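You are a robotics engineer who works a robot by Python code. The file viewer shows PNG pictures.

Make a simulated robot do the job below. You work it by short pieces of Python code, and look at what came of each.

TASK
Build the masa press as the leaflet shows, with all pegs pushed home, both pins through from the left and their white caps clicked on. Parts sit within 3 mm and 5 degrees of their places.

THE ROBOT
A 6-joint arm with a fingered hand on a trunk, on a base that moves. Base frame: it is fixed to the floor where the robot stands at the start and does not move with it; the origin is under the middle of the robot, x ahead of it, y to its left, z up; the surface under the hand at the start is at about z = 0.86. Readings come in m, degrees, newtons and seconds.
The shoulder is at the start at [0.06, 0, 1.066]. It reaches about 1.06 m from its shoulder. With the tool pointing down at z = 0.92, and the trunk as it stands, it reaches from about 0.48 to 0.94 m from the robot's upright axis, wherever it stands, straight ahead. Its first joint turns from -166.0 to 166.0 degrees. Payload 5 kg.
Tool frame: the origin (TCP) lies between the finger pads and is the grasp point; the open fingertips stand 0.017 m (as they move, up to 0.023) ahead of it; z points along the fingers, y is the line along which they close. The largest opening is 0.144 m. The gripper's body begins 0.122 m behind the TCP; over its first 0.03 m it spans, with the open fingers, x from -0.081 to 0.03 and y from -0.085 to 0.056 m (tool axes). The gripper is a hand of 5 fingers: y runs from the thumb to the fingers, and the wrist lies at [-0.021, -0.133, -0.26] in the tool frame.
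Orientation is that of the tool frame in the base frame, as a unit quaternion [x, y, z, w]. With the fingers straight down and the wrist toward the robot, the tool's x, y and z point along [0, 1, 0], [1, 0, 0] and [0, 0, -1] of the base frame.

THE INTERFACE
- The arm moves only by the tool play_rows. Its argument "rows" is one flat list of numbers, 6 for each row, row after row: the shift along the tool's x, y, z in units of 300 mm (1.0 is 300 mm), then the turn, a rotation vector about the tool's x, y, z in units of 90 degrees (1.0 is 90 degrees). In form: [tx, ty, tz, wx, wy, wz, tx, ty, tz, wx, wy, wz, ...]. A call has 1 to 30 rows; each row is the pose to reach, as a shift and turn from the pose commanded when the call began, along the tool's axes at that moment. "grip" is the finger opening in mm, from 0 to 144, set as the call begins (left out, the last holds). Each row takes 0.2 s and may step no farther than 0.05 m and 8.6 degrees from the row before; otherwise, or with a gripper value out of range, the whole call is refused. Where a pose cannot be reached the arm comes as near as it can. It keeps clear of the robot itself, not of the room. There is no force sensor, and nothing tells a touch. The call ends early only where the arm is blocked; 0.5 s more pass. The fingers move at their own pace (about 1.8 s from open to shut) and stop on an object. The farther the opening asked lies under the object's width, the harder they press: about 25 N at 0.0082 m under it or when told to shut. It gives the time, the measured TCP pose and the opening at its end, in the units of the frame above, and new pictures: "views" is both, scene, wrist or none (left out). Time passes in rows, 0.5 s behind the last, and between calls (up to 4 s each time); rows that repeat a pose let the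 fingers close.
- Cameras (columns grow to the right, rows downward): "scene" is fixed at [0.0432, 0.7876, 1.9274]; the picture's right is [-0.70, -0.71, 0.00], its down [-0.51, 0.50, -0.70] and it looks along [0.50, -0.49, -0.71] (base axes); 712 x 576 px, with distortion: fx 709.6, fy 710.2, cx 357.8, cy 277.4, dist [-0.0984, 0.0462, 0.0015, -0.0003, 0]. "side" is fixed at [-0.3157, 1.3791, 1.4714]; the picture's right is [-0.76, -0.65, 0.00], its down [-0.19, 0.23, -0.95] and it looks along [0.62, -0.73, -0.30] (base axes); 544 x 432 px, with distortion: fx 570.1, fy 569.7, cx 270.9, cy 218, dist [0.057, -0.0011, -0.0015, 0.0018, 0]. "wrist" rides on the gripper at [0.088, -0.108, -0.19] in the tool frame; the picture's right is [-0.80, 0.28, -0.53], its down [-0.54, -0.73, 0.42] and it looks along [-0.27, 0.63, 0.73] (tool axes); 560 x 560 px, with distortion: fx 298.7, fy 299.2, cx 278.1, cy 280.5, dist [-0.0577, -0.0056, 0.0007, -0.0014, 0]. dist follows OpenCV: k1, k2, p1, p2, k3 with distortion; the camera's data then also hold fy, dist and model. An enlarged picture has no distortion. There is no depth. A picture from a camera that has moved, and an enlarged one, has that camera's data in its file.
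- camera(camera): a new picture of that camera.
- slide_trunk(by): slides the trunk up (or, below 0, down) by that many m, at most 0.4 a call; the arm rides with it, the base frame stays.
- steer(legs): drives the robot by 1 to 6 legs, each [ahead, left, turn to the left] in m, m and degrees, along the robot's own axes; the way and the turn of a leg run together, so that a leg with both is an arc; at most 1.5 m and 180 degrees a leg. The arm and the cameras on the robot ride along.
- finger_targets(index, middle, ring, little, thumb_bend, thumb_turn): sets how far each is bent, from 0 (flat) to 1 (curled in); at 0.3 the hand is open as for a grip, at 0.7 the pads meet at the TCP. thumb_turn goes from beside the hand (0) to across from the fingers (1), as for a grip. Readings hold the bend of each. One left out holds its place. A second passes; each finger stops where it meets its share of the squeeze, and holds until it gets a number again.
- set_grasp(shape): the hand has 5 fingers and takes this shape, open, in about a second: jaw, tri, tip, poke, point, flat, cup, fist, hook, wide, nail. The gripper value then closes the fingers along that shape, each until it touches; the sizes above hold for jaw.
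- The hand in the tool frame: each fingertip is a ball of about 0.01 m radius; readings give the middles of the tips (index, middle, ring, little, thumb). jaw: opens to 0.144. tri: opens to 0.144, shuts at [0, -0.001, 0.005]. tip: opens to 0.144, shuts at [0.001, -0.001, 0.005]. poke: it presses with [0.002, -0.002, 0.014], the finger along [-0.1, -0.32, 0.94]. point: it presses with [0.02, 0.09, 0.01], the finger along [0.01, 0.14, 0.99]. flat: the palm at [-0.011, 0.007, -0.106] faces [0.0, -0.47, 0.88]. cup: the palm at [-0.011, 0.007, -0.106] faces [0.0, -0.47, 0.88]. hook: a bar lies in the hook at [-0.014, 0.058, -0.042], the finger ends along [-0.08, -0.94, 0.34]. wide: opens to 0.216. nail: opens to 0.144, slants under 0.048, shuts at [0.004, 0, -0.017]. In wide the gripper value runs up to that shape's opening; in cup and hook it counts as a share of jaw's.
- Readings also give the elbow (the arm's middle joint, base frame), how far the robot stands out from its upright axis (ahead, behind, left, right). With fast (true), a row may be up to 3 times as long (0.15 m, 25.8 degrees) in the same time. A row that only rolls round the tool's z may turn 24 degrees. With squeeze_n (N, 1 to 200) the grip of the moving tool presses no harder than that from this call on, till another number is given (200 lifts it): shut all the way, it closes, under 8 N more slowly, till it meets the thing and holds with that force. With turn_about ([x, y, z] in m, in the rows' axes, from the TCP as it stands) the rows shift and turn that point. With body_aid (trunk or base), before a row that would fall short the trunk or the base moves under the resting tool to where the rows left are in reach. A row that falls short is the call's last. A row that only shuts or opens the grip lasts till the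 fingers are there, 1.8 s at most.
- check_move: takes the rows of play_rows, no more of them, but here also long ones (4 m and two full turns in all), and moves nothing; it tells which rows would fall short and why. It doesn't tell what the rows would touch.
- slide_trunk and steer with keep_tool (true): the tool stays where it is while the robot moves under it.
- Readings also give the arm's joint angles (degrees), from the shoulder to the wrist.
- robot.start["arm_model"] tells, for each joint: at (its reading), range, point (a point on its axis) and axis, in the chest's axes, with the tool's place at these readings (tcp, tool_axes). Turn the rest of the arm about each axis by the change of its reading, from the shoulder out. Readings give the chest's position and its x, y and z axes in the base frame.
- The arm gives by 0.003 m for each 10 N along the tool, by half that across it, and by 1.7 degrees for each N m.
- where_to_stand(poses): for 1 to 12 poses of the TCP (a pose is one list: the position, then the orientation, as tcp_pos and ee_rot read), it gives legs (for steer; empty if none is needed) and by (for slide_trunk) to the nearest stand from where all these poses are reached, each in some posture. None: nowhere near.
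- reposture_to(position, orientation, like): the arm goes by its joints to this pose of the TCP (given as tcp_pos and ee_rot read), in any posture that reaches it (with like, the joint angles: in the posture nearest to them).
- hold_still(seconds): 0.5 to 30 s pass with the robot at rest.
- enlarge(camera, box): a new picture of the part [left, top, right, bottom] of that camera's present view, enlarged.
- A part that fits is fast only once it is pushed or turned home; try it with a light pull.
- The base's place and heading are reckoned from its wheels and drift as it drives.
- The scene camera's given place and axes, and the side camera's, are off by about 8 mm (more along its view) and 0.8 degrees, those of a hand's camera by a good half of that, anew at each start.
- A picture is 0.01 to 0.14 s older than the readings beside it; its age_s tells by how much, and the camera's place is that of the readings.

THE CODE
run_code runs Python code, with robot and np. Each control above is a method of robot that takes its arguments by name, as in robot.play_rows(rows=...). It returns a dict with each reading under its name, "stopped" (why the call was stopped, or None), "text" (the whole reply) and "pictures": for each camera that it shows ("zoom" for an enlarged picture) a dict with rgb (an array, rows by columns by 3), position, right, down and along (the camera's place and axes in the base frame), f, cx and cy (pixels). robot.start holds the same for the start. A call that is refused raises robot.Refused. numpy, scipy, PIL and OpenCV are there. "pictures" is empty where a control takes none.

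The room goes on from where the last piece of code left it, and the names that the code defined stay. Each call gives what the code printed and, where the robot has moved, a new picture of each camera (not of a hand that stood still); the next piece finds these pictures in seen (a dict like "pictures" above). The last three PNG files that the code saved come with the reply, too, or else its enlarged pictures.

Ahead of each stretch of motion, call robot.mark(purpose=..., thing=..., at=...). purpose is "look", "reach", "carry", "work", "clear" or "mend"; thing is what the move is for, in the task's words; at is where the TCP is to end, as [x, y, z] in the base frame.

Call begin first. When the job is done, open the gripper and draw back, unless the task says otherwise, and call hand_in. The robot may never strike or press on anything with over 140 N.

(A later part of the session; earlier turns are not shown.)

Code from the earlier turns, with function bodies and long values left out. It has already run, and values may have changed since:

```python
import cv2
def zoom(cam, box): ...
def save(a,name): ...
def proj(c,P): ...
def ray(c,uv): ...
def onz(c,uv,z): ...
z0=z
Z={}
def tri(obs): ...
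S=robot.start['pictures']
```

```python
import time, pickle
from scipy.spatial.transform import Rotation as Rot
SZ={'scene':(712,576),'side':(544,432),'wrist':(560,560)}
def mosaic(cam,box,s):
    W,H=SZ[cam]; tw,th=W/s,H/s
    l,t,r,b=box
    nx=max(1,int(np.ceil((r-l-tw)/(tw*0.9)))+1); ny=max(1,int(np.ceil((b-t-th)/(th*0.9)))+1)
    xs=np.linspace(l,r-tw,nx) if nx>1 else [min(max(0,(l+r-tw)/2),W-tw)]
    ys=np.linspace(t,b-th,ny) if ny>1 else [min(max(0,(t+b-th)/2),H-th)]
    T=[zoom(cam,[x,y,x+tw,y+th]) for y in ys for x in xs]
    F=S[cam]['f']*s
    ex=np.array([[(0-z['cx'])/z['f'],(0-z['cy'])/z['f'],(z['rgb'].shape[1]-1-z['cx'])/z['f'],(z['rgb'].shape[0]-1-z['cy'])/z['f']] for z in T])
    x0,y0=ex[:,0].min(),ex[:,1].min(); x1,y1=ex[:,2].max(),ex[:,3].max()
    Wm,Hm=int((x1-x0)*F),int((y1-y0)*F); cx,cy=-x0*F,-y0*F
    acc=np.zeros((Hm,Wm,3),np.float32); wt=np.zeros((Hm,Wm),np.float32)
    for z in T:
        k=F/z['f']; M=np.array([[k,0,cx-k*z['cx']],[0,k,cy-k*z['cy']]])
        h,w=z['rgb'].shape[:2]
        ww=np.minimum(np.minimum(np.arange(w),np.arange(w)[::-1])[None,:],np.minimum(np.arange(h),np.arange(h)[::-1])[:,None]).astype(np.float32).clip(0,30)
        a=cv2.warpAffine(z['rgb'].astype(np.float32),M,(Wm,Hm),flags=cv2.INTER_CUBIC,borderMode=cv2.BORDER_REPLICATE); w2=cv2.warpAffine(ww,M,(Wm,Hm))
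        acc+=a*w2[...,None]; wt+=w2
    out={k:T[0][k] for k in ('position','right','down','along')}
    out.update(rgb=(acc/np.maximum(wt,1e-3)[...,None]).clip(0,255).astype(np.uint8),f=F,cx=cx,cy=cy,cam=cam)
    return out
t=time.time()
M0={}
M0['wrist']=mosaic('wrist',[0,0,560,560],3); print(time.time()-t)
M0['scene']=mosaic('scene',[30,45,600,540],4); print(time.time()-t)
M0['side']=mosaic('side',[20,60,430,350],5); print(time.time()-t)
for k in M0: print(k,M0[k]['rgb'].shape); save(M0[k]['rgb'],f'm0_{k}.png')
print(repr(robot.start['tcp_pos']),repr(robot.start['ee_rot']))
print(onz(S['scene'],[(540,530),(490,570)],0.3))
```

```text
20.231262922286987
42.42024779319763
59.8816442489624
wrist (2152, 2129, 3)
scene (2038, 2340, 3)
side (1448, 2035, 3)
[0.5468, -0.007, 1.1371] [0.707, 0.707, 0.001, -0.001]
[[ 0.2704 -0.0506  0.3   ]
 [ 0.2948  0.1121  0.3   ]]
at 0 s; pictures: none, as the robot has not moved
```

View /workdir/runs/start0/m0_wrist.png

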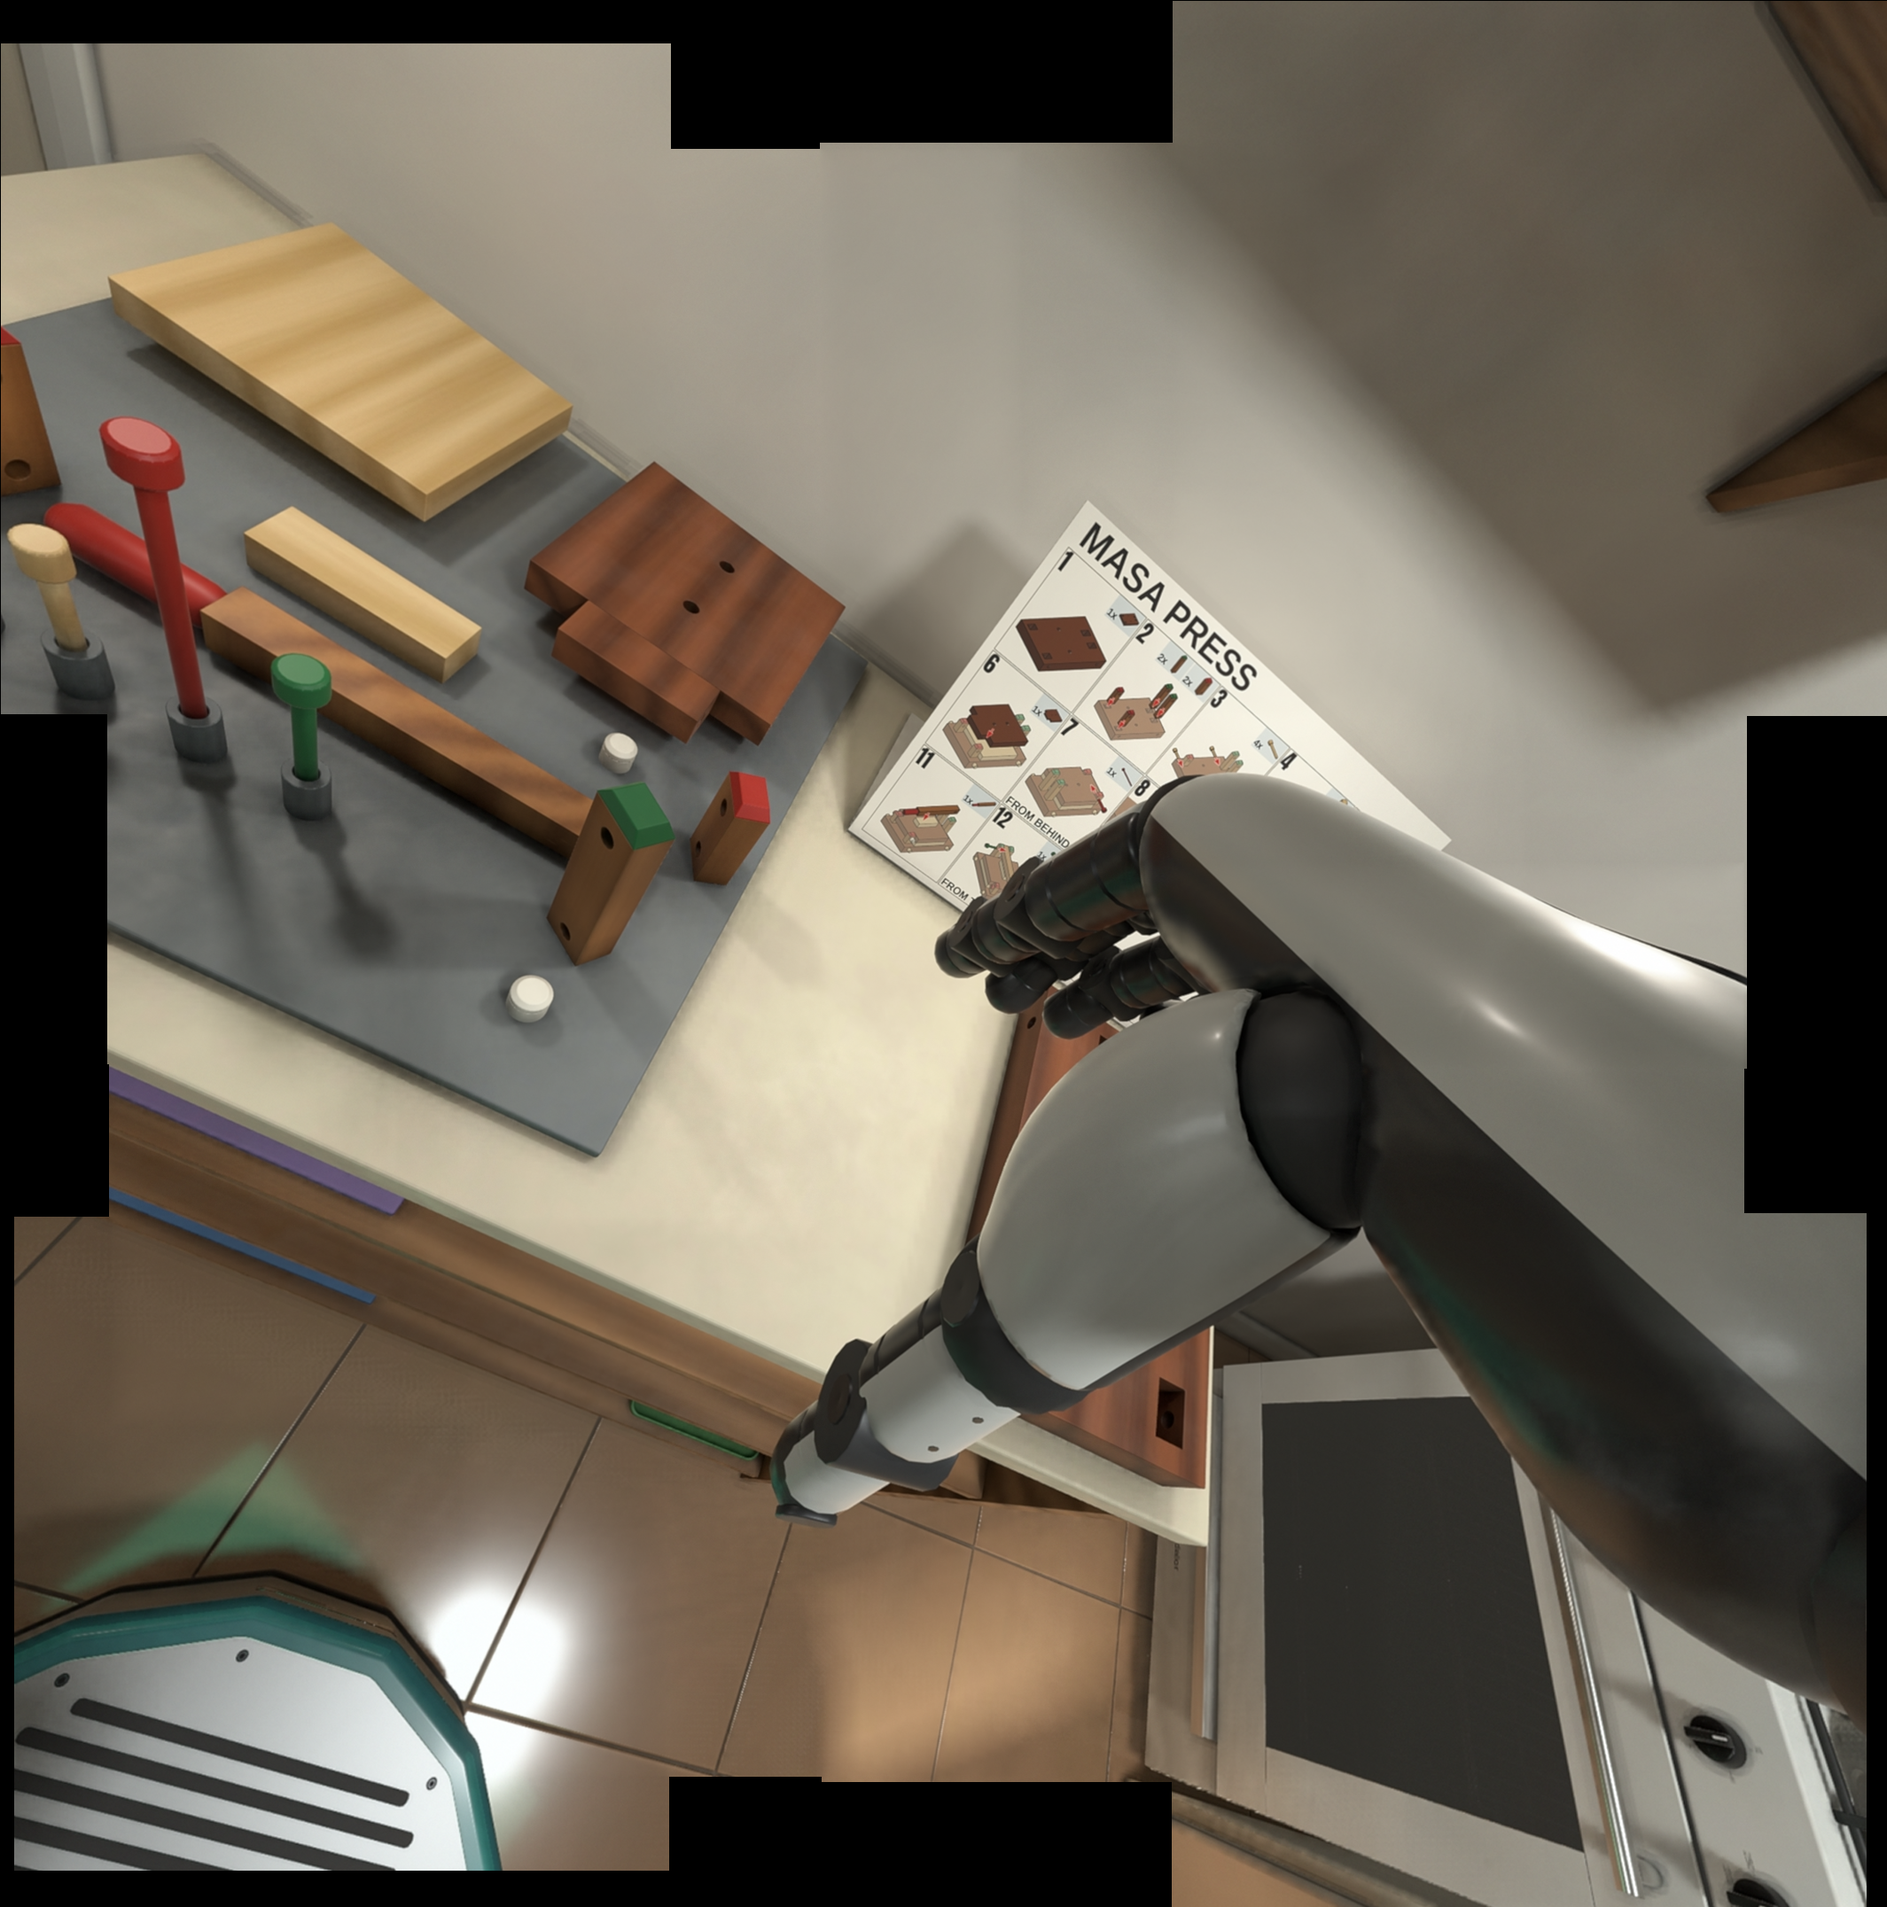

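View /workdir/runs/start0/m0_scene.png

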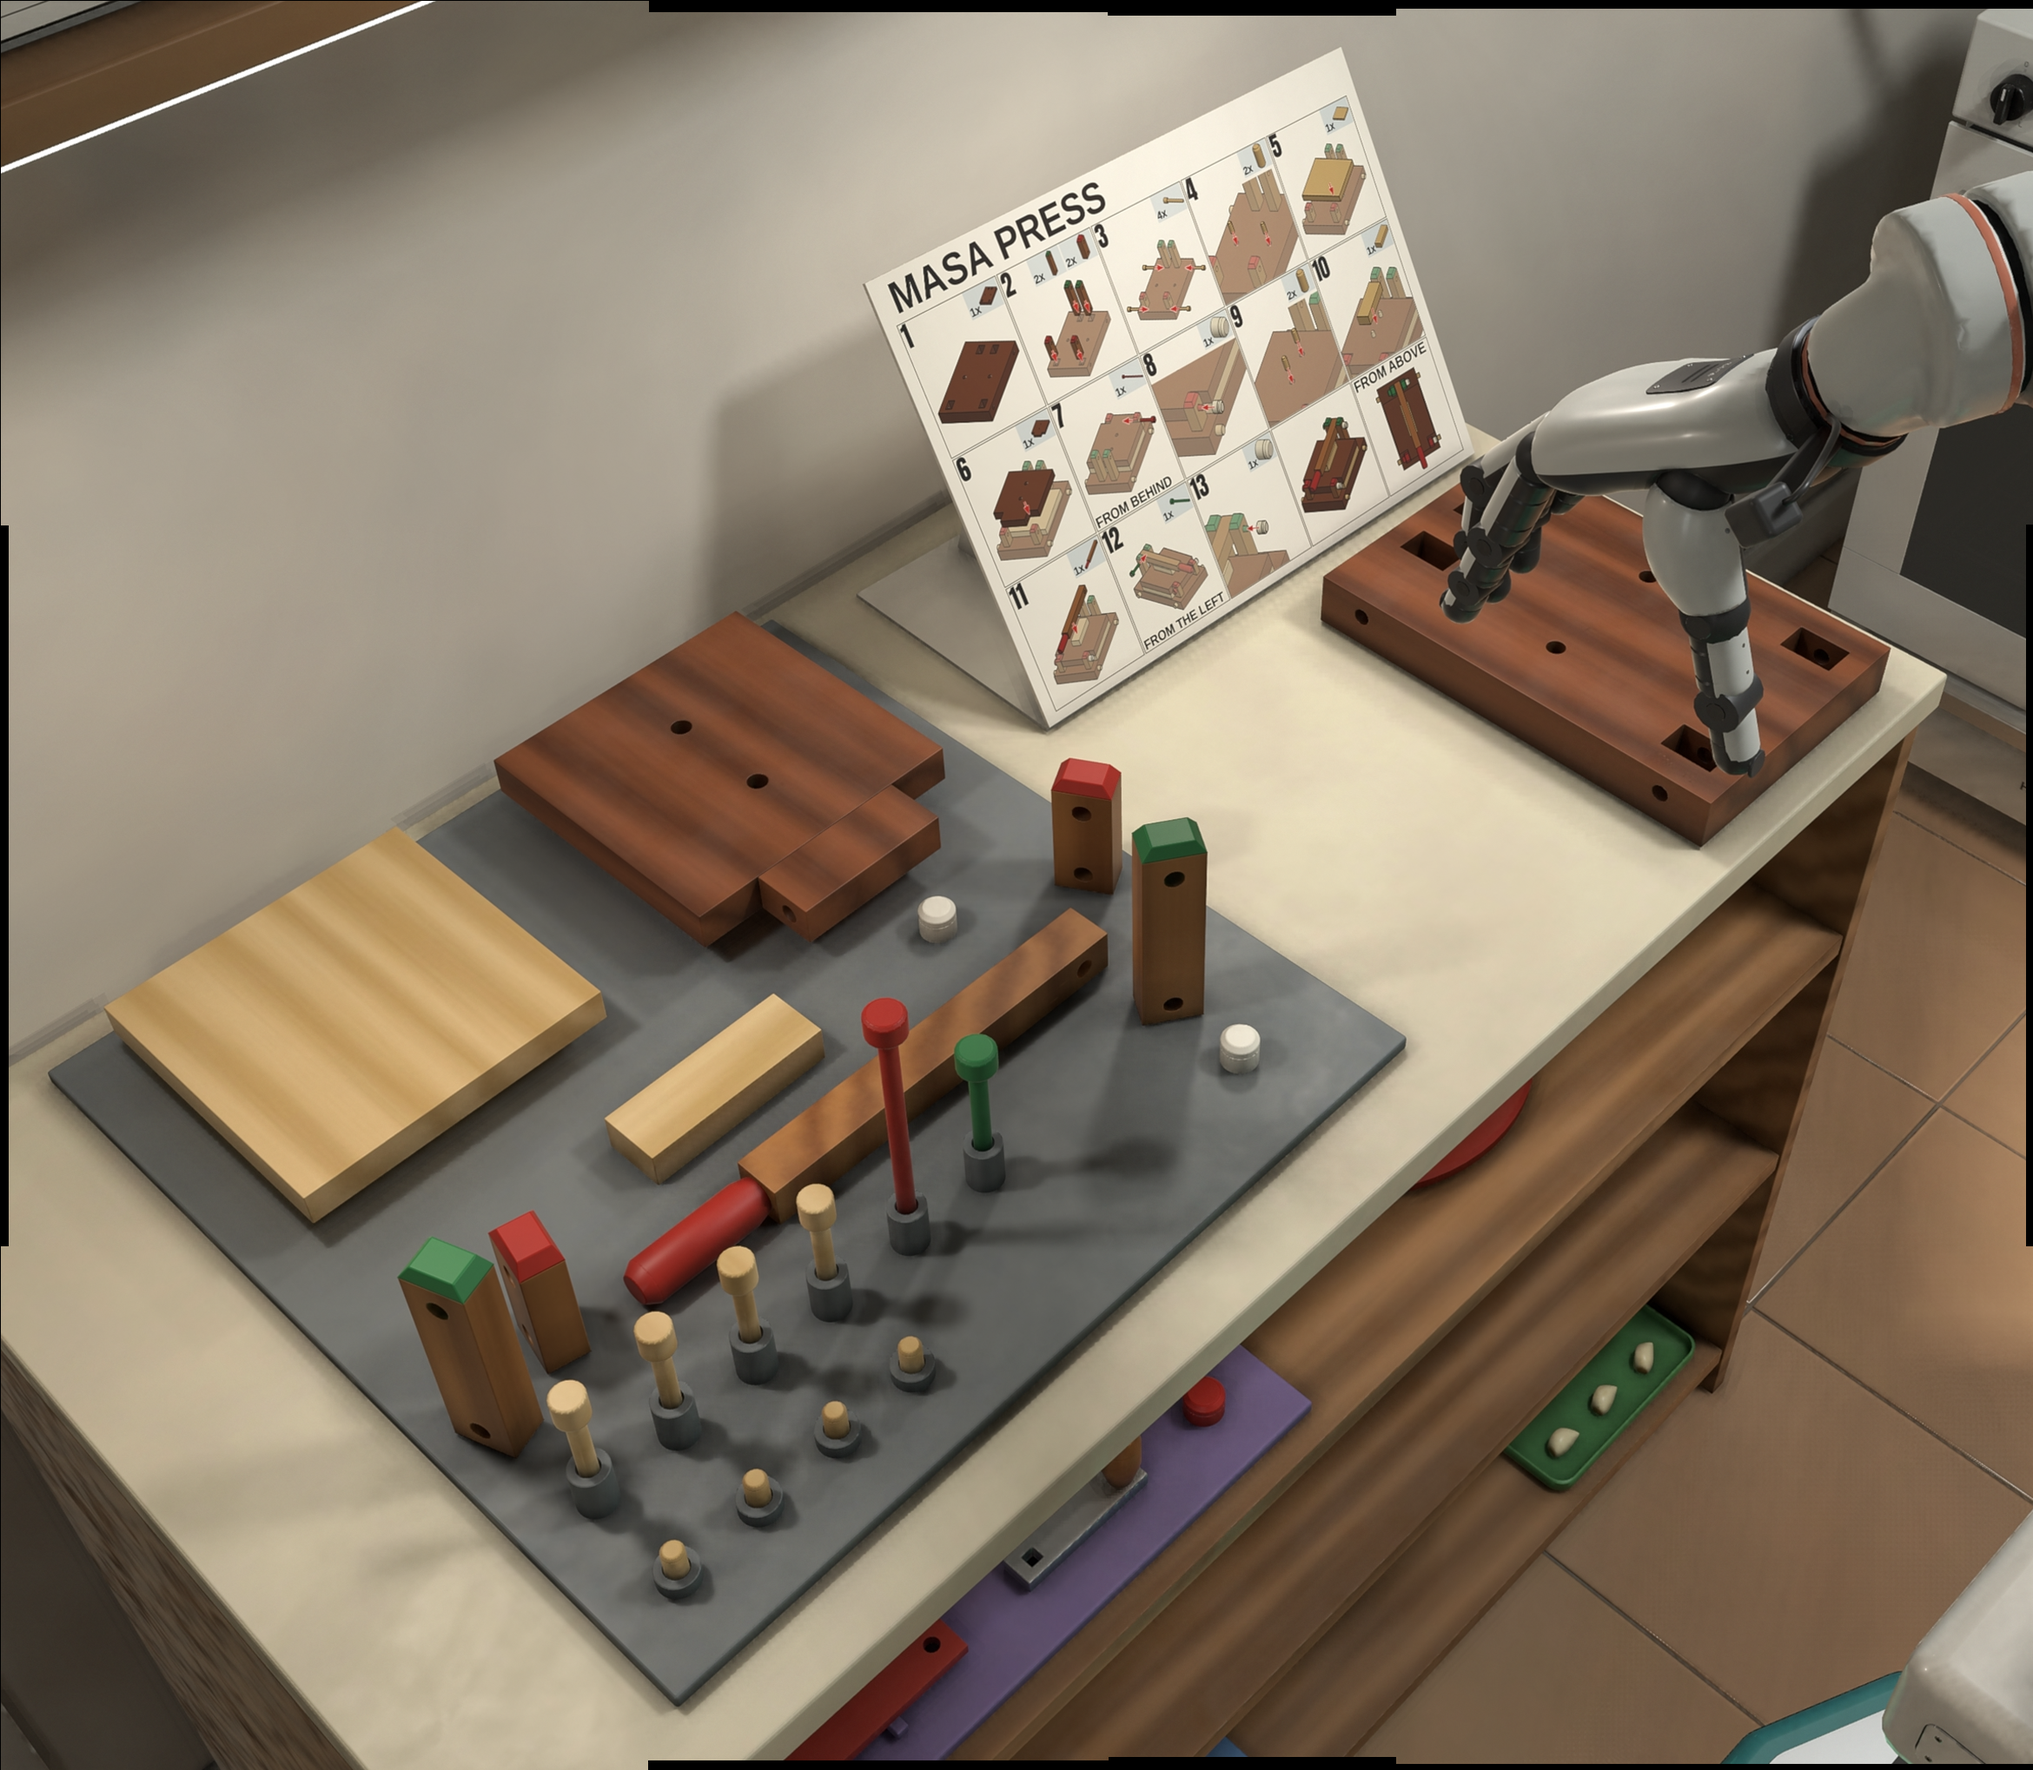

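View /workdir/runs/start0/m0_side.png

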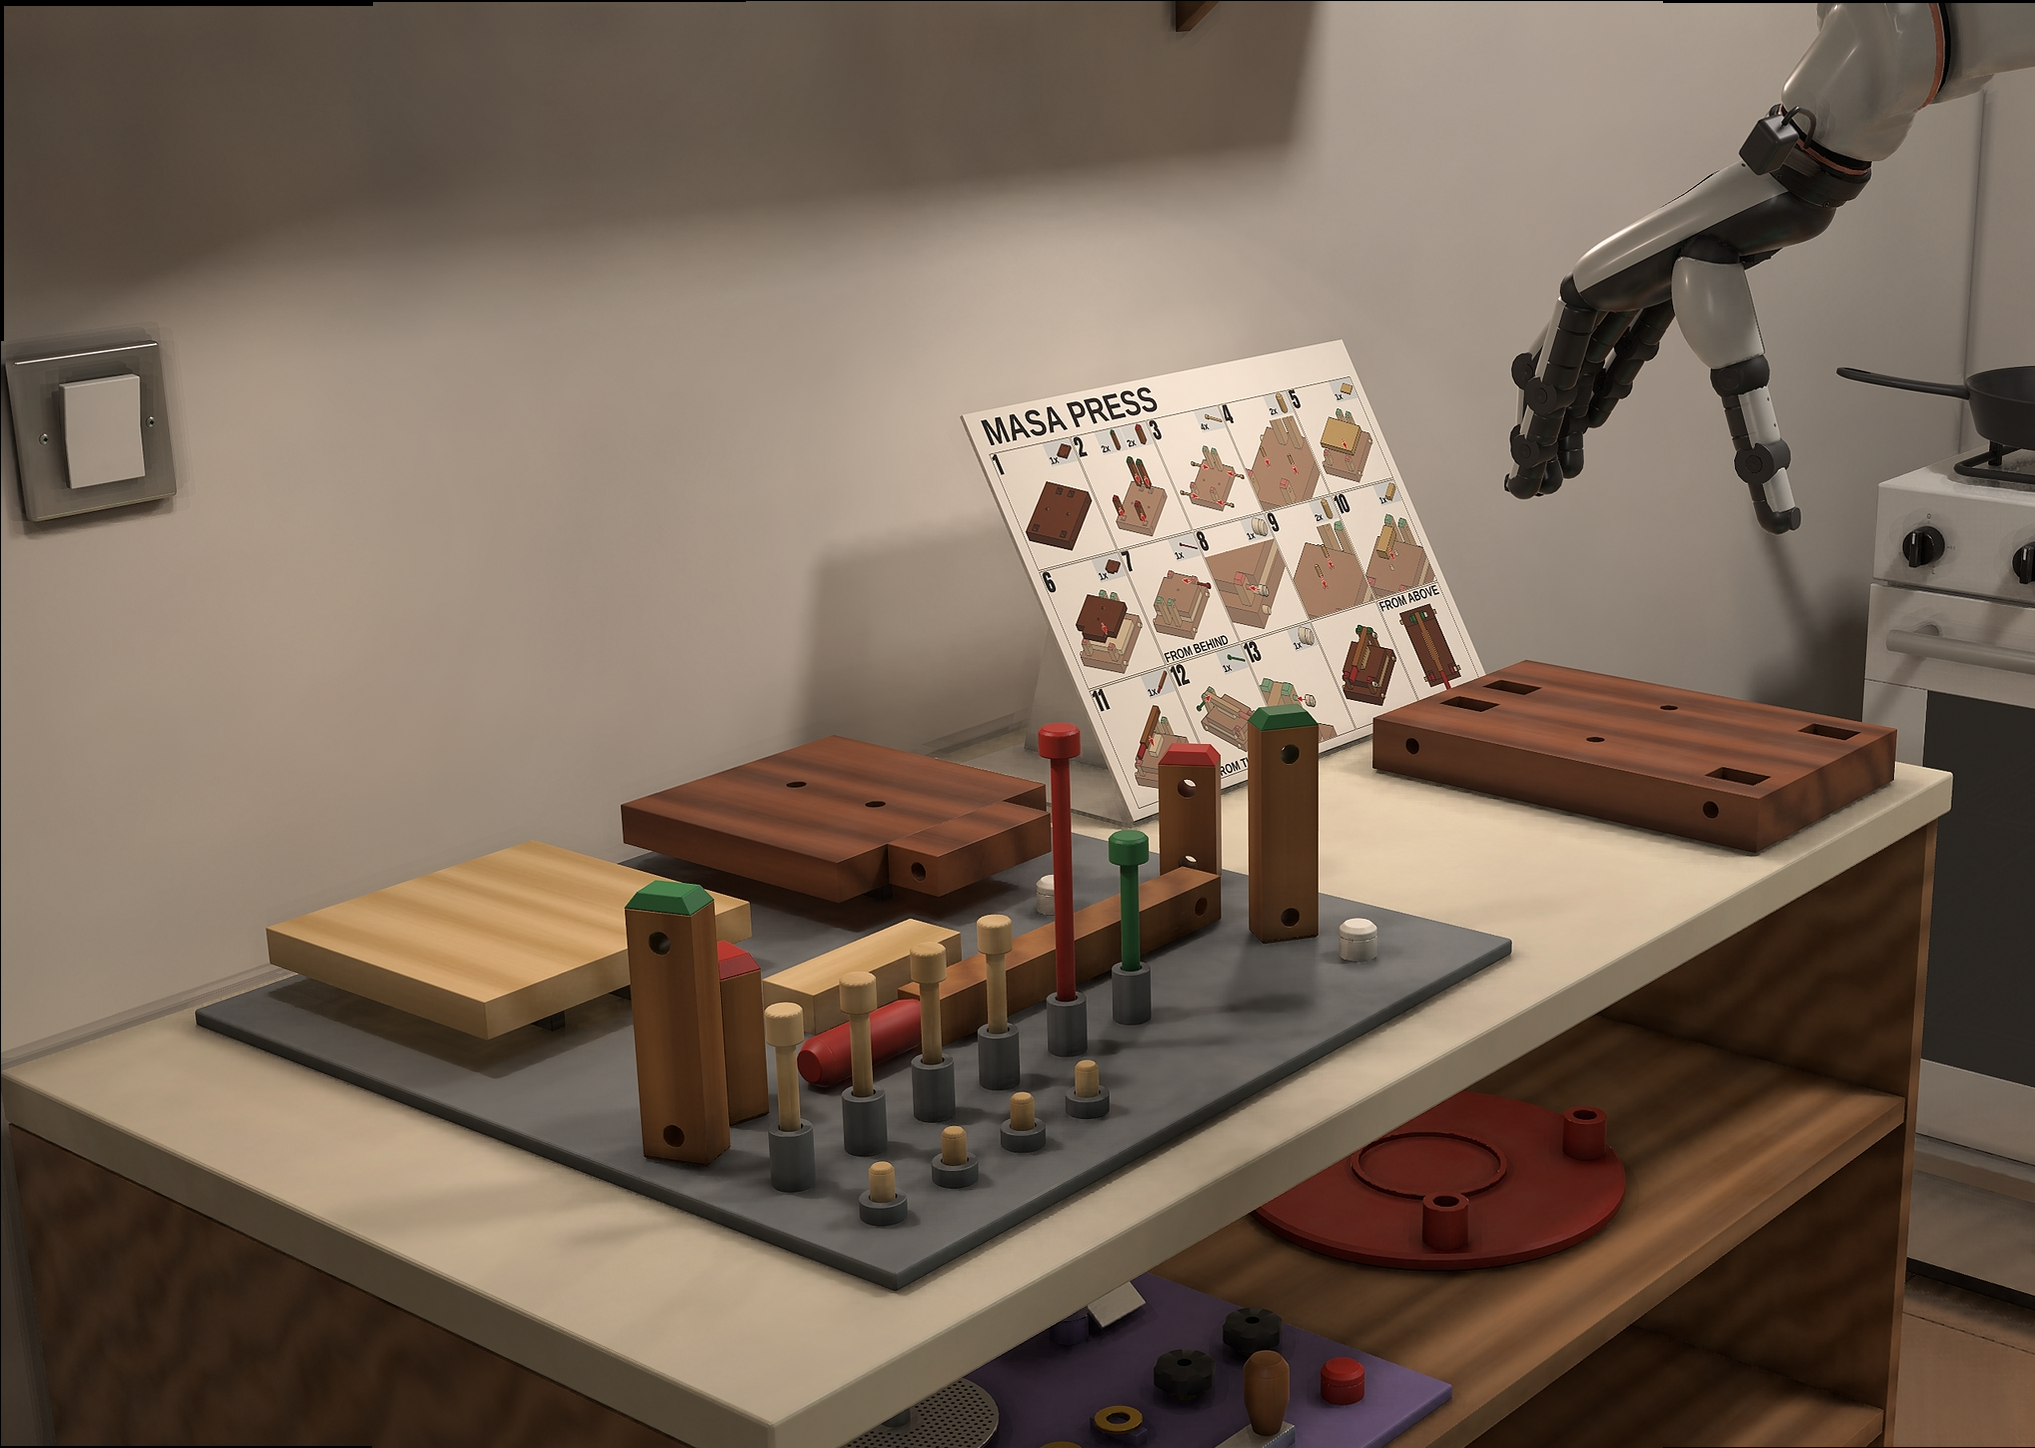

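```python
from scipy.optimize import least_squares
sc=2340/2058; sw=2129/1911
PT={ # scene, side, wrist
'pBL':((106,1019),(266,929),(336,225)),'pBR':((401,838),(531,840),(579,412)),'pFR':((607,1003),(750,902),(431,501)),'pFL':((311,1212),(485,1003),(109,281)),
'pFLb':((318,1238),(488,1039),(117,317)),'pFRb':((613,1029),(751,936),(430,528)),
'lBL':((500,770),(621,804),(663,468)),'lBR':((744,619),(834,735),(855,615)),'lFR':((954,757),(1045,784),(777,727)),'lFL':((709,928),(835,862),(538,568)),
'ltL':((816,923),(938,856),(566,637)),'ltR':((949,828),(1049,812),(701,724)),'lh1':((689,736),(796,784),(736,574)),'lh2':((767,791),(875,803),(700,615)),
'lFLb':((718,959),(837,903),(531,596)),'lpin':((798,924),(918,871),None),
'kBL':((612,1133),None,(296,513)),'kBR':((783,1006),(914,918),(487,636)),'kFR':((831,1042),(960,931),(453,668)),'kFL':((661,1173),None,(247,541)),'kFRb':((834,1069),None,(450,691)),
'g1u':((1188,890),(1290,753),(615,849)),'g1l':((1187,1016),(1290,916),(572,944)),'r1u':((1094,823),(1186,787),(733,818)),'r1l':((1096,884),(1187,858),(707,858)),
'g2u':((442,1327),(660,942),None),'g2l':((485,1448),(674,1135),None),
'cap1':((1255,1049),(1358,925),(538,1004)),'cap2':((948,918),None,(627,755)),'rpin':((895,1026),(1058,730),(140,442)),'gpin':((988,1062),(1128,836),(305,678)),'peg4':((825,1212),(993,920),(39,546)),
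'mFR':((1423,1052),(1511,939),(606,1168)),'mFL':((685,1720),(897,1274),None),'mBL':((49,1086),(196,1012),None),'mBR':((780,627),None,(878,672)),
'tFR':((1970,684),(1952,773),(1222,1564)),
'bFR':((1914,657),(1897,728),(1220,1507)),'bFL':((1731,812),(1760,797),None),'bBL':((1340,584),(1374,717),None),'bFLb':((1721,857),(1757,853),None),'bBLb':((1337,628),(1373,769),None),
'bhL':((1575,655),(1595,739),None),'bhR':((1668,583),(1669,707),None),'bsF':((1680,803),(1710,809),None),'bsB':((1378,624),(1412,745),(1044,1036)),
'fTL':((878,287),(965,414),(1102,508)),'fTR':((1358,48),(1341,340),(1469,851)),'fBL':((1062,737),(1137,820),(860,841)),
'th1':((1766,654),None,(990,1438)),'th2':((1768,680),None,(945,1467)),
'vEB':((1085,920),(1189,866),None),'vEF':((1121,945),(1220,874),None),'vHB':((748,1182),None,(246,595)),'vHF':((785,1212),None,(204,616)),'vpin':((1098,979),(1201,906),None)}
cams=['scene','side','wrist']; scl=[sc,1,sw]
def adj(c,d):
    R=Rot.from_rotvec(d[3:]).as_matrix(); o=dict(c)
    o['position']=c['position']+d[:3]
    for k in ('right','down','along'): o[k]=R@c[k]
    return o
names=list(PT); obs={n:[(i,np.array(PT[n][i])*scl[i]) for i in range(3) if PT[n][i]] for n in names}
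X0=np.array([tri([(M0[cams[i]],uv) for i,uv in obs[n]])[0] for n in names]); ix={n:i for i,n in enumerate(names)}
lev=[['pBL','pBR','pFR','pFL'],['lBL','lBR','lFR','lFL','ltL','ltR','lh1','lh2'],['kBL','kBR','kFR','kFL'],['mFR','mFL','mBL','mBR','kFRb'],['bFR','bFL','bBL','bhL','bhR'],['bFLb','bBLb','tFR'],['g1u','g2u'],['g1l','g2l','r1l'],['cap1','cap2'],['fTL','fTR'],['vEB','vEF','vHB','vHF'],['bsF','bsB']]
ver=[('pFL','pFLb'),('pFR','pFRb'),('lFL','lFLb'),('g1u','g1l'),('g2u','g2l'),('r1u','r1l'),('bFL','bFLb'),('bBL','bBLb'),('kFR','kFRb')]
def res(p):
    C=[adj(M0[cams[i]],p[6*i:6*i+6]) for i in range(3)]; X=p[18:].reshape(-1,3); r=[]
    for n in names:
        for i,uv in obs[n]: r+=list((proj(C[i],X[ix[n]])[0]-uv)/1.0)
    for g in lev:
        z=X[[ix[n] for n in g],2]; r+=list((z-z.mean())/0.0003)
    for a,b in ver: r+=list((X[ix[a],:2]-X[ix[b],:2])/0.0003)
    for i,(a,b) in enumerate([(0.008,0.8),(0.008,0.8),(0.003,0.4)]):
        r+=list(p[6*i:6*i+3]/a)+list(p[6*i+3:6*i+6]/np.radians(b))
    return np.array(r)
sol=least_squares(res,np.r_[np.zeros(18),X0.ravel()],loss='soft_l1',x_scale=0.001)
p=sol.x; print(sol.cost); 
for i in range(3): print(cams[i],p[6*i:6*i+3],np.degrees(p[6*i+3:6*i+6]))
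C0={cams[i]:adj(M0[cams[i]],p[6*i:6*i+6]) for i in range(3)}; X=p[18:].reshape(-1,3)
for n in names: print(n,X[ix[n]],np.round([np.linalg.norm(proj(C0[cams[i]],X[ix[n]])[0]-uv) for i,uv in obs[n]],1))
```

```text
84.24446002662836
scene [0.0029 0.0017 0.004 ] [-0.622  -0.0872 -0.2424]
side [ 0.0009 -0.0009 -0.0054] [ 0.4888 -0.1364 -0.3413]
wrist [-0.0005 -0.0001  0.0001] [ 0.4648 -0.4729  0.3637]
pBL [1.0896 0.5751 0.9024] [0.6 0.6 0.9]
pBR [1.0995 0.3844 0.9023] [0.5 1.7 1.4]
pFR [0.9089 0.3737 0.9024] [0.8 1.1 1.4]
pFL [0.8979 0.5644 0.9023] [2.7 0.5 0.6]
pFLb [0.898  0.5646 0.8814] [0.8 0.5 0.5]
pFRb [0.909  0.3737 0.8812] [0.4 0.2 0.5]
lBL [1.1037 0.3123 0.9069] [0.8 0.3 0.8]
lBR [1.1137 0.1221 0.9069] [0.7 0.5 0.7]
lFR [0.9218 0.1126 0.9071] [2.4 0.3 6.9]
lFL [0.9125 0.3017 0.9068] [0.7 2.  1. ]
ltL [0.8731 0.2562 0.9069] [0.4 0.3 0.3]
ltR [0.8781 0.1544 0.9072] [2.  0.4 5.4]
lh1 [1.0489 0.2138 0.9069] [0.2 0.3 0.2]
lh2 [0.9779 0.2098 0.907 ] [0.3 0.5 0.1]
lFLb [0.9126 0.3018 0.8808] [4.2 2.1 1. ]
lpin [0.8902 0.2573 0.8937] [0.3 0.3]
kBL [0.8487 0.4173 0.882 ] [0.4 0.4]
kBR [0.8557 0.2965 0.8822] [0.6 3.2 0.6]
kFR [0.8175 0.2937 0.882 ] [1.  1.  1.3]
kFL [0.8086 0.4145 0.882 ] [0.3 0.3]
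kFRb [0.8177 0.2938 0.8579] [0.5 2.2]
g1u [0.6978 0.1356 0.9763] [0.9 0.3 0.7]
g1l [0.6978 0.1356 0.8745] [0.6 0.6 1.3]
r1u [0.8091 0.1018 0.9246] [0.5 0.2 0.9]
r1l [0.8091 0.1019 0.8748] [0.5 4.3 1. ]
g2u [0.7379 0.571  0.9765] [0.4 0.8]
g2l [0.7379 0.5711 0.8746] [0.5 0.5]
cap1 [0.6519 0.1286 0.8777] [1.8 1.  0.5]
cap2 [0.8451 0.185  0.8777] [2.4 1.9]
rpin [0.6868 0.3416 1.0408] [1.  1.2 0.2]
gpin [0.69   0.2857 0.9661] [0.7 0.4 0.4]
peg4 [0.6844 0.3965 0.9501] [0.5 0.8 0.4]
mFR [0.597  0.0489 0.8578] [0.8 0.5 0.4]
mFL [0.5675 0.5817 0.8578] [0.2 0.3]
mBL [1.1113 0.6118 0.8577] [0.2 0.7]
mBR [1.1416 0.0782 0.8578] [0.5 2.1]
tFR [ 0.5604 -0.453   0.8483] [0.6 2.2 0.7]
bFR [ 0.5816 -0.4053  0.8874] [0.5 0.6 0.2]
bFL [ 0.5771 -0.2051  0.8873] [0.9 1.1]
bBL [ 0.8893 -0.1954  0.8873] [0.8 0.8]
bFLb [ 0.5771 -0.2051  0.8485] [0.7 0.9]
bBLb [ 0.8894 -0.1954  0.8485] [0.5 0.2]
bhL [ 0.7347 -0.2502  0.8873] [0.3 0.4]
bhR [ 0.7379 -0.3518  0.8873] [0.3 0.3]
bsF [ 0.6112 -0.2019  0.8732] [0.4 0.6]
bsB [ 0.8542 -0.1952  0.8732] [0.5 0.2 0.7]
fTL [1.085  0.0137 1.117 ] [0.4 0.8 0.4]
fTR [ 1.0879 -0.41    1.1169] [0.5 1.9 0.4]
fBL [0.934  0.0132 0.8539] [2.  1.9 0.8]
th1 [ 0.4749 -0.012   1.1899] [0.8 0.2]
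th2 [ 0.4702 -0.0123  1.177 ] [1.4 0.3]
vEB [0.7835 0.133  0.8861] [1.4 3.9]
vEF [0.7556 0.1321 0.8861] [0.5 1.5]
vHB [0.7717 0.3853 0.8859] [5.2 0.9]
vHF [0.7427 0.3841 0.886 ] [4.5 3.3]
vpin [0.7553 0.1507 0.8716] [0.2 0.2]
at 0 s; pictures: none, as the robot has not moved
```

```python
AM=robot.start['arm_model']; JI=[0,1,3,4,5,6]
Jp=np.array(AM['point'])[JI]; Ja=np.array(AM['axis'])[JI]; Ja/=np.linalg.norm(Ja,axis=1,keepdims=True)
q0=np.radians(np.array(AM['at'])[JI]); Jr=np.radians(np.array(AM['range'])[JI])
Rt0=Rot.from_matrix(np.array(AM['tool_axes']).T).as_matrix(); pt0=np.array(AM['tcp'])
def rodr(a,t):
    K=np.array([[0,-a[2],a[1]],[a[2],0,-a[0]],[-a[1],a[0],0]]); return np.eye(3)+np.sin(t)*K+(1-np.cos(t))*K@K
def fk(q,full=False):
    R=np.eye(3);t=np.zeros(3);P=[];A=[]
    for i in range(6):
        P.append(R@Jp[i]+t);A.append(R@Ja[i])
        Ri=rodr(Ja[i],q[i]-q0[i]); t=t+R@(Jp[i]-Ri@Jp[i]); R=R@Ri
    p=R@pt0+t; Rr=R@Rt0
    return (p,Rr,np.array(P),np.array(A)) if full else (p,Rr)
def ik(p,R,q,it=60):
    q=q.copy()
    for k in range(it):
        pp,RR,P,A=fk(q,True); e=np.r_[p-pp,0.3*Rot.from_matrix(R@RR.T).as_rotvec()]
        J=np.vstack([np.cross(A,pp-P).T,0.3*A.T])
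        if np.linalg.norm(e)<1e-5: break
        dq=J.T@np.linalg.solve(J@J.T+1e-5*np.eye(6),e); m=np.abs(dq).max()
        q=np.clip(q+dq*min(1,0.2/m),Jr[:,0],Jr[:,1])
    return q,np.linalg.norm(e),np.linalg.svd(J)[1][-1]
RD=np.array([[0,1,0],[1,0,0],[0,0,-1.]]).T
def Rz(a): return Rot.from_euler('z',a,degrees=True).as_matrix()
def Rx(a): return Rot.from_euler('x',a,degrees=True).as_matrix()
def Ry(a): return Rot.from_euler('y',a,degrees=True).as_matrix()
def ori(yaw=0,roll=0,pitch=0):
    # roll>0: wrist leans to the right (little finger low); pitch>0: fingers point more forward
    return Rz(yaw)@Rx(roll)@Ry(-pitch)@RD
print(ori(0,45)[:,2], ori(0,0,20)[:,2])
def reach(p,R,stand,n=14):
    # stand: x,y,heading,chest z ; follow from a neutral pose
    B=Rz(stand[2]); pl=B.T@(np.array(p)-[stand[0],stand[1],stand[3]]); Rl=B.T@R
    q=q0.copy(); rv=Rot.from_matrix(Rl@Rt0.T).as_rotvec(); smin=9
    for s in np.linspace(0,1,n+1)[1:]:
        q,e,sv=ik(pt0+(pl-pt0)*s,Rot.from_rotvec(rv*s).as_matrix()@Rt0,q,15 if s<1 else 60); smin=min(smin,sv)
    return np.degrees(q).round(0),round(e,4),round(sv,3),round(smin,3)
print('tableFL',onz(C0['side'],[(775,1426),(2,1073)],0.8483))
print('bracket',tri([(C0['side'],(1178,31)),(C0['wrist'],np.array((1728,505))*sw)]))
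sceneC=adj(S['scene'],p[0:6]); sideC=adj(S['side'],p[6:12]); dS={'scene':p[0:6].copy(),'side':p[6:12].copy()}
print('shelf front top', [tri([(sceneC,a),(sideC,b)]) for a,b in [((120,26),(150,22))]])
print('post green1 top face',onz(C0['scene'],np.array([(1146,848),(1156,873),(1221,860),(1211,837)])*sc,0.988))
print('post red1',onz(C0['scene'],np.array([(1065,798),(1125,809),(1135,787)])*sc,0.936))
print('post green2',onz(C0['scene'],np.array([(403,1293),(464,1318),(500,1281)])*sc,0.988))
print('post red2',onz(C0['scene'],np.array([(496,1250),(529,1296),(572,1275)])*sc,0.936))
print('pockets',onz(C0['scene'],np.array([(1681,753),(1709,734),(1725,780),(1802,654),(1828,636),(1872,659),(1845,679),(1418,555),(1444,538),(1459,576)])*sc,0.8873))
print('pockets',onz(C0['side'],np.array([(1440,702),(1467,696),(1501,704),(1473,711),(1483,686),(1509,680),(1541,688),(1516,694),(1705,776),(1729,768),(1770,777),(1745,786),(1798,731),(1821,724),(1862,732),(1840,739)]),0.8873))
print('pegs',onz(C0['scene'],np.array([(574,1412),(661,1341),(746,1275),(825,1212)])*sc,0.9501))
print('dowels',[tri([(C0['scene'],np.array(a)*sc),(C0['side'],b)])[0] for a,b in [((681,1568),(881,1166)),((765,1495),(954,1130)),((845,1426),(1022,1096)),((921,1361),(1087,1064))]])
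print('handle end',tri([(C0['scene'],np.array((646,1302))*sc),(C0['side'],(812,1067))]))
```

```text
[ 0.      0.7071 -0.7071] [ 0.342   0.     -0.9397]
tableFL [[0.5208 0.6964 0.8483]
 [1.1348 0.7157 0.8483]]
bracket (array([ 1.1834, -0.3267,  1.3552]), [np.float64(0.000588176356275792), np.float64(0.0005881763562755128)])
shelf front top [(array([0.936 , 0.3717, 1.4979]), [np.float64(0.001638960262159679), np.float64(0.001638960262159578)])]
post green1 top face [[0.728  0.1381 0.988 ]
 [0.7109 0.1473 0.988 ]
 [0.6937 0.1158 0.988 ]
 [0.7097 0.1073 0.988 ]]
post red1 [[0.8274 0.1073 0.936 ]
 [0.7967 0.0889 0.936 ]
 [0.8059 0.0721 0.936 ]]
post green2 [[0.7577 0.5763 0.988 ]
 [0.7269 0.5641 0.988 ]
 [0.7326 0.5413 0.988 ]]
post red2 [[0.7872 0.5188 0.936 ]
 [0.7535 0.5226 0.936 ]
 [0.7493 0.501  0.936 ]]
pockets [[ 0.6304 -0.2249  0.8873]
 [ 0.6289 -0.2513  0.8873]
 [ 0.5968 -0.2247  0.8873]
 [ 0.6335 -0.3559  0.8873]
 [ 0.6322 -0.3828  0.8873]
 [ 0.5992 -0.3841  0.8873]
 [ 0.6    -0.3554  0.8873]
 [ 0.8735 -0.255   0.8873]
 [ 0.8735 -0.2814  0.8873]
 [ 0.8396 -0.2578  0.8873]]
pockets [[ 0.8762 -0.2586  0.8873]
 [ 0.8701 -0.2841  0.8873]
 [ 0.838  -0.2821  0.8873]
 [ 0.8433 -0.2543  0.8873]
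 [ 0.8768 -0.3139  0.8873]
 [ 0.8712 -0.3398  0.8873]
 [ 0.8397 -0.3363  0.8873]
 [ 0.8448 -0.3111  0.8873]
 [ 0.6292 -0.2234  0.8873]
 [ 0.626  -0.2492  0.8873]
 [ 0.594  -0.2487  0.8873]
 [ 0.5969 -0.2208  0.8873]
 [ 0.6336 -0.3562  0.8873]
 [ 0.6295 -0.3818  0.8873]
 [ 0.5971 -0.3821  0.8873]
 [ 0.6008 -0.3571  0.8873]]
pegs [[0.6763 0.5477 0.9501]
 [0.6798 0.497  0.9501]
 [0.6818 0.4463 0.9501]
 [0.6845 0.3963 0.9501]]
dowels [array([0.6158, 0.5444, 0.884 ]), array([0.6187, 0.4934, 0.8839]), array([0.6215, 0.4429, 0.8838]), array([0.6236, 0.393 , 0.8841])]
handle end (array([0.7553, 0.4648, 0.8708]), [np.float64(0.000126979992094351), np.float64(0.00012697999209433964)])
at 0 s; pictures: none, as the robot has not moved
```

```python
KP={'g1':((0.711,0.127,0.975),ori(61)),'r1':((0.817,0.09,0.925),ori(31)),'g2':((0.745,0.56,0.975),ori(22)),'r2':((0.768,0.51,0.925),ori(-6)),
'pockF':((0.616,-0.369,0.93),ori(2)),'pockB':((0.857,-0.325,0.98),ori(2)),
'pegpickL':((0.68,0.547,0.943),ori(20,38)),'pegpickL4':((0.684,0.396,0.943),ori(20,38)),'pegpickR':((0.68,0.547,0.943),ori(20,-60)),'pegpickR4':((0.684,0.396,0.943),ori(20,-60)),
'pegLF':((0.611,-0.19,0.873),ori(2,-52)),'pegLB':((0.854,-0.19,0.873),ori(2,-52)),'pegRF':((0.615,-0.49,0.873),ori(2,30)),'pegRB':((0.858,-0.49,0.873),ori(2,30)),
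'dowel':((0.616,0.544,0.88),ori(20)),'plate':((0.999,0.474,0.89),ori(93)),'plateB':((0.999,0.474,0.89),ori(-87)),'lid':((1.01,0.21,0.89),ori(93)),'lidB':((1.01,0.21,0.89),ori(-87)),
'put':((0.736,-0.3,0.9),ori(92)),'putB':((0.736,-0.3,0.9),ori(-88)),'redpin':((0.61,-0.03,0.923),ori(2,-52)),'cap':((0.652,0.129,0.87),ori(0,-45))}
for st in [(0.0,0.0,0,1.066),(0.13,0.05,0,1.066),(0.19,0.05,0,1.066),(0.19,0.25,0,1.066)]:
    print(st)
    for k,(pp,R) in KP.items(): print('  ',k,*reach(pp,R,st))
```

```text
(0.0, 0.0, 0, 1.066)
   g1 [ -0.  30.  82.  22.  65. -98.] 0.0 0.098 0.085
   r1 [ -0.  41.  72.  18.  44. -61.] 0.0 0.079 0.079
   g2 [-41.  75.   5. -34.  77.  -1.] 0.003 0.008 0.008
   r2 [-41.  70.  21. -50.  77.  32.] 0.0043 0.005 0.005
   pockF [ 43.  28.  91.  29.  47. -85.] 0.0 0.088 0.082
   pockB [ 28.  68.  17.  -1.  74. -54.] 0.0043 0.011 0.011
   pegpickL [-31.  43.  76.  51.  29. -30.] 0.0 0.051 0.051
   pegpickL4 [-18.  34.  91.  61.  38. -53.] 0.0 0.066 0.065
   pegpickR [-59.  84.   8. -98. 105. -12.] 0.0522 0.014 0.014
   pegpickR4 [-52.  55.  61. -97.  86.  16.] 0.0 0.079 0.079
   pegLF [   0.   22.  127. -128.   49.   70.] 0.0 0.082 0.056
   pegLB [  0.  51.  75. -98.  43.  36.] 0.0 0.067 0.062
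   pegRF [ 56.  76.  23.  15. 102. -86.] 0.0039 0.001 0.001
   pegRB [ 44.  77.  21.  19.  85. -66.] 0.1444 0.004 0.004
   dowel [-48.  43.  75. -41.  37.  41.] 0.0 0.07 0.068
   plate [-19.  77.  13.   9.  84. -91.] 0.2373 0.019 0.003
   plateB [-34.  74.  18. -56. 111.  84.] 0.2818 0.009 0.009
   lid [  -4.   80.    9.    5.  100. -111.] 0.1983 0.016 0.005
   lidB [-20.  77.  14. -62. 110.  72.] 0.1913 0.016 0.003
   put [  32.   78.    9.  -17.  137. -165.] 0.0564 0.016 0.016
   putB [ 14.  45.  68. -61.  73.  72.] 0.0 0.081 0.08
   redpin [ -21.   18.  122. -104.   61.   51.] 0.0 0.106 0.077
   cap [-33.  35. 101. -91.  67.  49.] 0.0 0.108 0.079
(0.13, 0.05, 0, 1.066)
   g1 [   6.   11.  109.   27.   62. -109.] 0.0 0.116 0.084
   r1 [  5.  21. 103.  33.  37. -77.] 0.0 0.073 0.072
   g2 [-45.  33.  78. -34.  43.  26.] 0.0 0.082 0.079
   r2 [-46.  37.  78. -55.  55.  60.] 0.0 0.086 0.08
   pockF [  57.   22.  101.   32.   53. -102.] 0.0 0.1 0.082
   pockB [ 37.  41.  64.  15.  57. -69.] 0.0 0.078 0.078
   pegpickL [-34.  24. 107.  82.  23. -57.] 0.0 0.04 0.038
   pegpickL4 [-17.  15. 119.  77.  36. -72.] 0.0 0.064 0.062
   pegpickR [-66.  59.  54. -99. 103.  10.] 0.0 0.069 0.069
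   pegpickR4 [-60.  37.  93. -98.  88.  31.] 0.0 0.114 0.079
   pegLF [  11.    8.  147. -147.   49.   83.] 0.0215 0.077 0.046
   pegLB [   6.   34.  105. -121.   41.   60.] 0.0 0.07 0.052
   pegRF [ 67.  70.  34.  10. 108. -99.] 0.0 0.04 0.04
   pegRB [ 52.  81.  13.  15.  99. -76.] 0.101 0.019 0.003
   dowel [-54.  25. 104. -56.  31.  65.] 0.0 0.061 0.061
   plate [ -19.   82.    4.    5.   96. -100.] 0.1133 0.008 0.008
   plateB [-35.  82.   4. -67. 128.  77.] 0.1706 0.006 0.006
   lid [  -2.   75.   18.    4.  104. -123.] 0.0784 0.01 0.01
   lidB [-20.  83.   2. -75. 125.  61.] 0.0732 0.003 0.003
   put [  40.   65.   33.  -23.  135. -172.] 0.0459 0.033 0.033
   putB [ 23.  28.  96. -62.  57.  80.] 0.0 0.098 0.076
   redpin [ -21.    0.  146. -109.   61.   59.] 0.0 0.103 0.072
   cap [-37.  19. 127. -95.  67.  62.] 0.0 0.118 0.076
(0.19, 0.05, 0, 1.066)
   g1 [   7.    2.  120.   29.   61. -111.] 0.0 0.117 0.084
   r1 [  6.  13. 115.  37.  35. -82.] 0.0 0.068 0.068
   g2 [-49.  26.  88. -39.  41.  35.] 0.0 0.081 0.078
   r2 [-50.  31.  88. -57.  55.  67.] 0.0 0.092 0.079
   pockF [  62.   17.  107.   32.   56. -109.] 0.0 0.106 0.081
   pockB [ 40.  32.  78.  20.  54. -75.] 0.0 0.089 0.085
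   pegpickL [-38.  17. 117.  96.  19. -67.] 0.0 0.034 0.032
   pegpickL4 [-20.   8. 130.  83.  34. -76.] 0.0 0.06 0.057
   pegpickR [-70.  54.  63. -98. 106.  14.] 0.0 0.079 0.079
   pegpickR4 [-65.  33.  99. -97.  92.  33.] 0.0 0.12 0.079
   pegLF [  13.   -4.  147. -150.   48.   84.] 0.1675 0.073 0.044
   pegLB [   6.   28.  117. -128.   43.   68.] 0.0 0.074 0.05
   pegRF [  71.   63.   47.   10.  106. -106.] 0.0 0.061 0.061
   pegRB [ 55.  79.  17.  14. 102. -81.] 0.0701 0.013 0.013
   dowel [-60.  21. 111. -61.  34.  74.] 0.0 0.064 0.064
   plate [ -21.   72.   22.   10.   88. -102.] 0.0597 0.002 0.002
   plateB [-38.  79.  10. -67. 128.  81.] 0.1359 0.015 0.003
   lid [  -2.   81.    5.   -0.  114. -125.] 0.0239 0.008 0.008
   lidB [-22.  80.   7. -80. 128.  59.] 0.0259 0.011 0.011
   put [  43.   52.   57.  -17.  122. -172.] 0.0412 0.067 0.067
   putB [ 25.  21. 107. -63.  52.  83.] 0.0 0.096 0.074
   redpin [ -26.  -10.  147. -105.   65.   57.] 0.098 0.108 0.071
   cap [-43.  14. 135. -93.  69.  65.] 0.0 0.125 0.075
(0.19, 0.25, 0, 1.066)
   g1 [  31.   12.  108.   18.   80. -133.] 0.0 0.127 0.085
   r1 [  28.   21.  103.   33.   53. -104.] 0.0 0.1 0.083
   g2 [-32.   6. 115. -23.  27.  16.] 0.0 0.054 0.054
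   r2 [-33.  12. 116. -57.  36.  67.] 0.0 0.07 0.069
   pockF [  70.   47.   62.   18.   76. -109.] 0.0 0.078 0.078
   pockB [ 52.  70.  13.   4.  88. -82.] 0.0178 0.019 0.019
   pegpickL [-13.   6. 133.  78.  40. -79.] 0.0 0.07 0.067
   pegpickL4 [ 10.   6. 133.  58.  58. -88.] 0.0 0.105 0.084
   pegpickR [-63.  28. 109. -98.  89.  37.] 0.0 0.128 0.078
   pegpickR4 [ -52.   12.  132. -105.   78.   48.] 0.0 0.134 0.075
   pegLF [  47.   13.  143. -164.   43.  106.] 0.179 0.071 0.008
   pegLB [  29.   34.  105. -150.   27.   82.] 0.0 0.051 0.023
   pegRF [  75.   87.    3.    1.  125. -102.] 0.1387 0.004 0.004
   pegRB [ 61.  78.  18.  12. 102. -83.] 0.2233 0.011 0.011
   dowel [-43.  -1. 139. -68.  17.  76.] 0.0 0.032 0.032
   plate [  -7.   78.   11.    3.  107. -120.] 0.0198 0.019 0.019
   plateB [-26.  79.  10. -78. 129.  65.] 0.0421 0.015 0.015
   lid [  12.   82.    4.   -7.  126. -143.] 0.0389 0.006 0.006
   lidB [ -7.  61.  41. -68.  99.  71.] 0.0 0.046 0.046
   put [  53.   75.   17.  -22.  140. -168.] 0.1576 0.01 0.008
   putB [ 42.  37.  82. -54.  48.  60.] 0.0 0.083 0.067
   redpin [  23.  -12.  147. -149.   35.   81.] 0.1323 0.054 0.038
   cap [ -10.    2.  147. -119.   51.   76.] 0.0491 0.082 0.061
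at 0 s; pictures: none, as the robot has not moved
```

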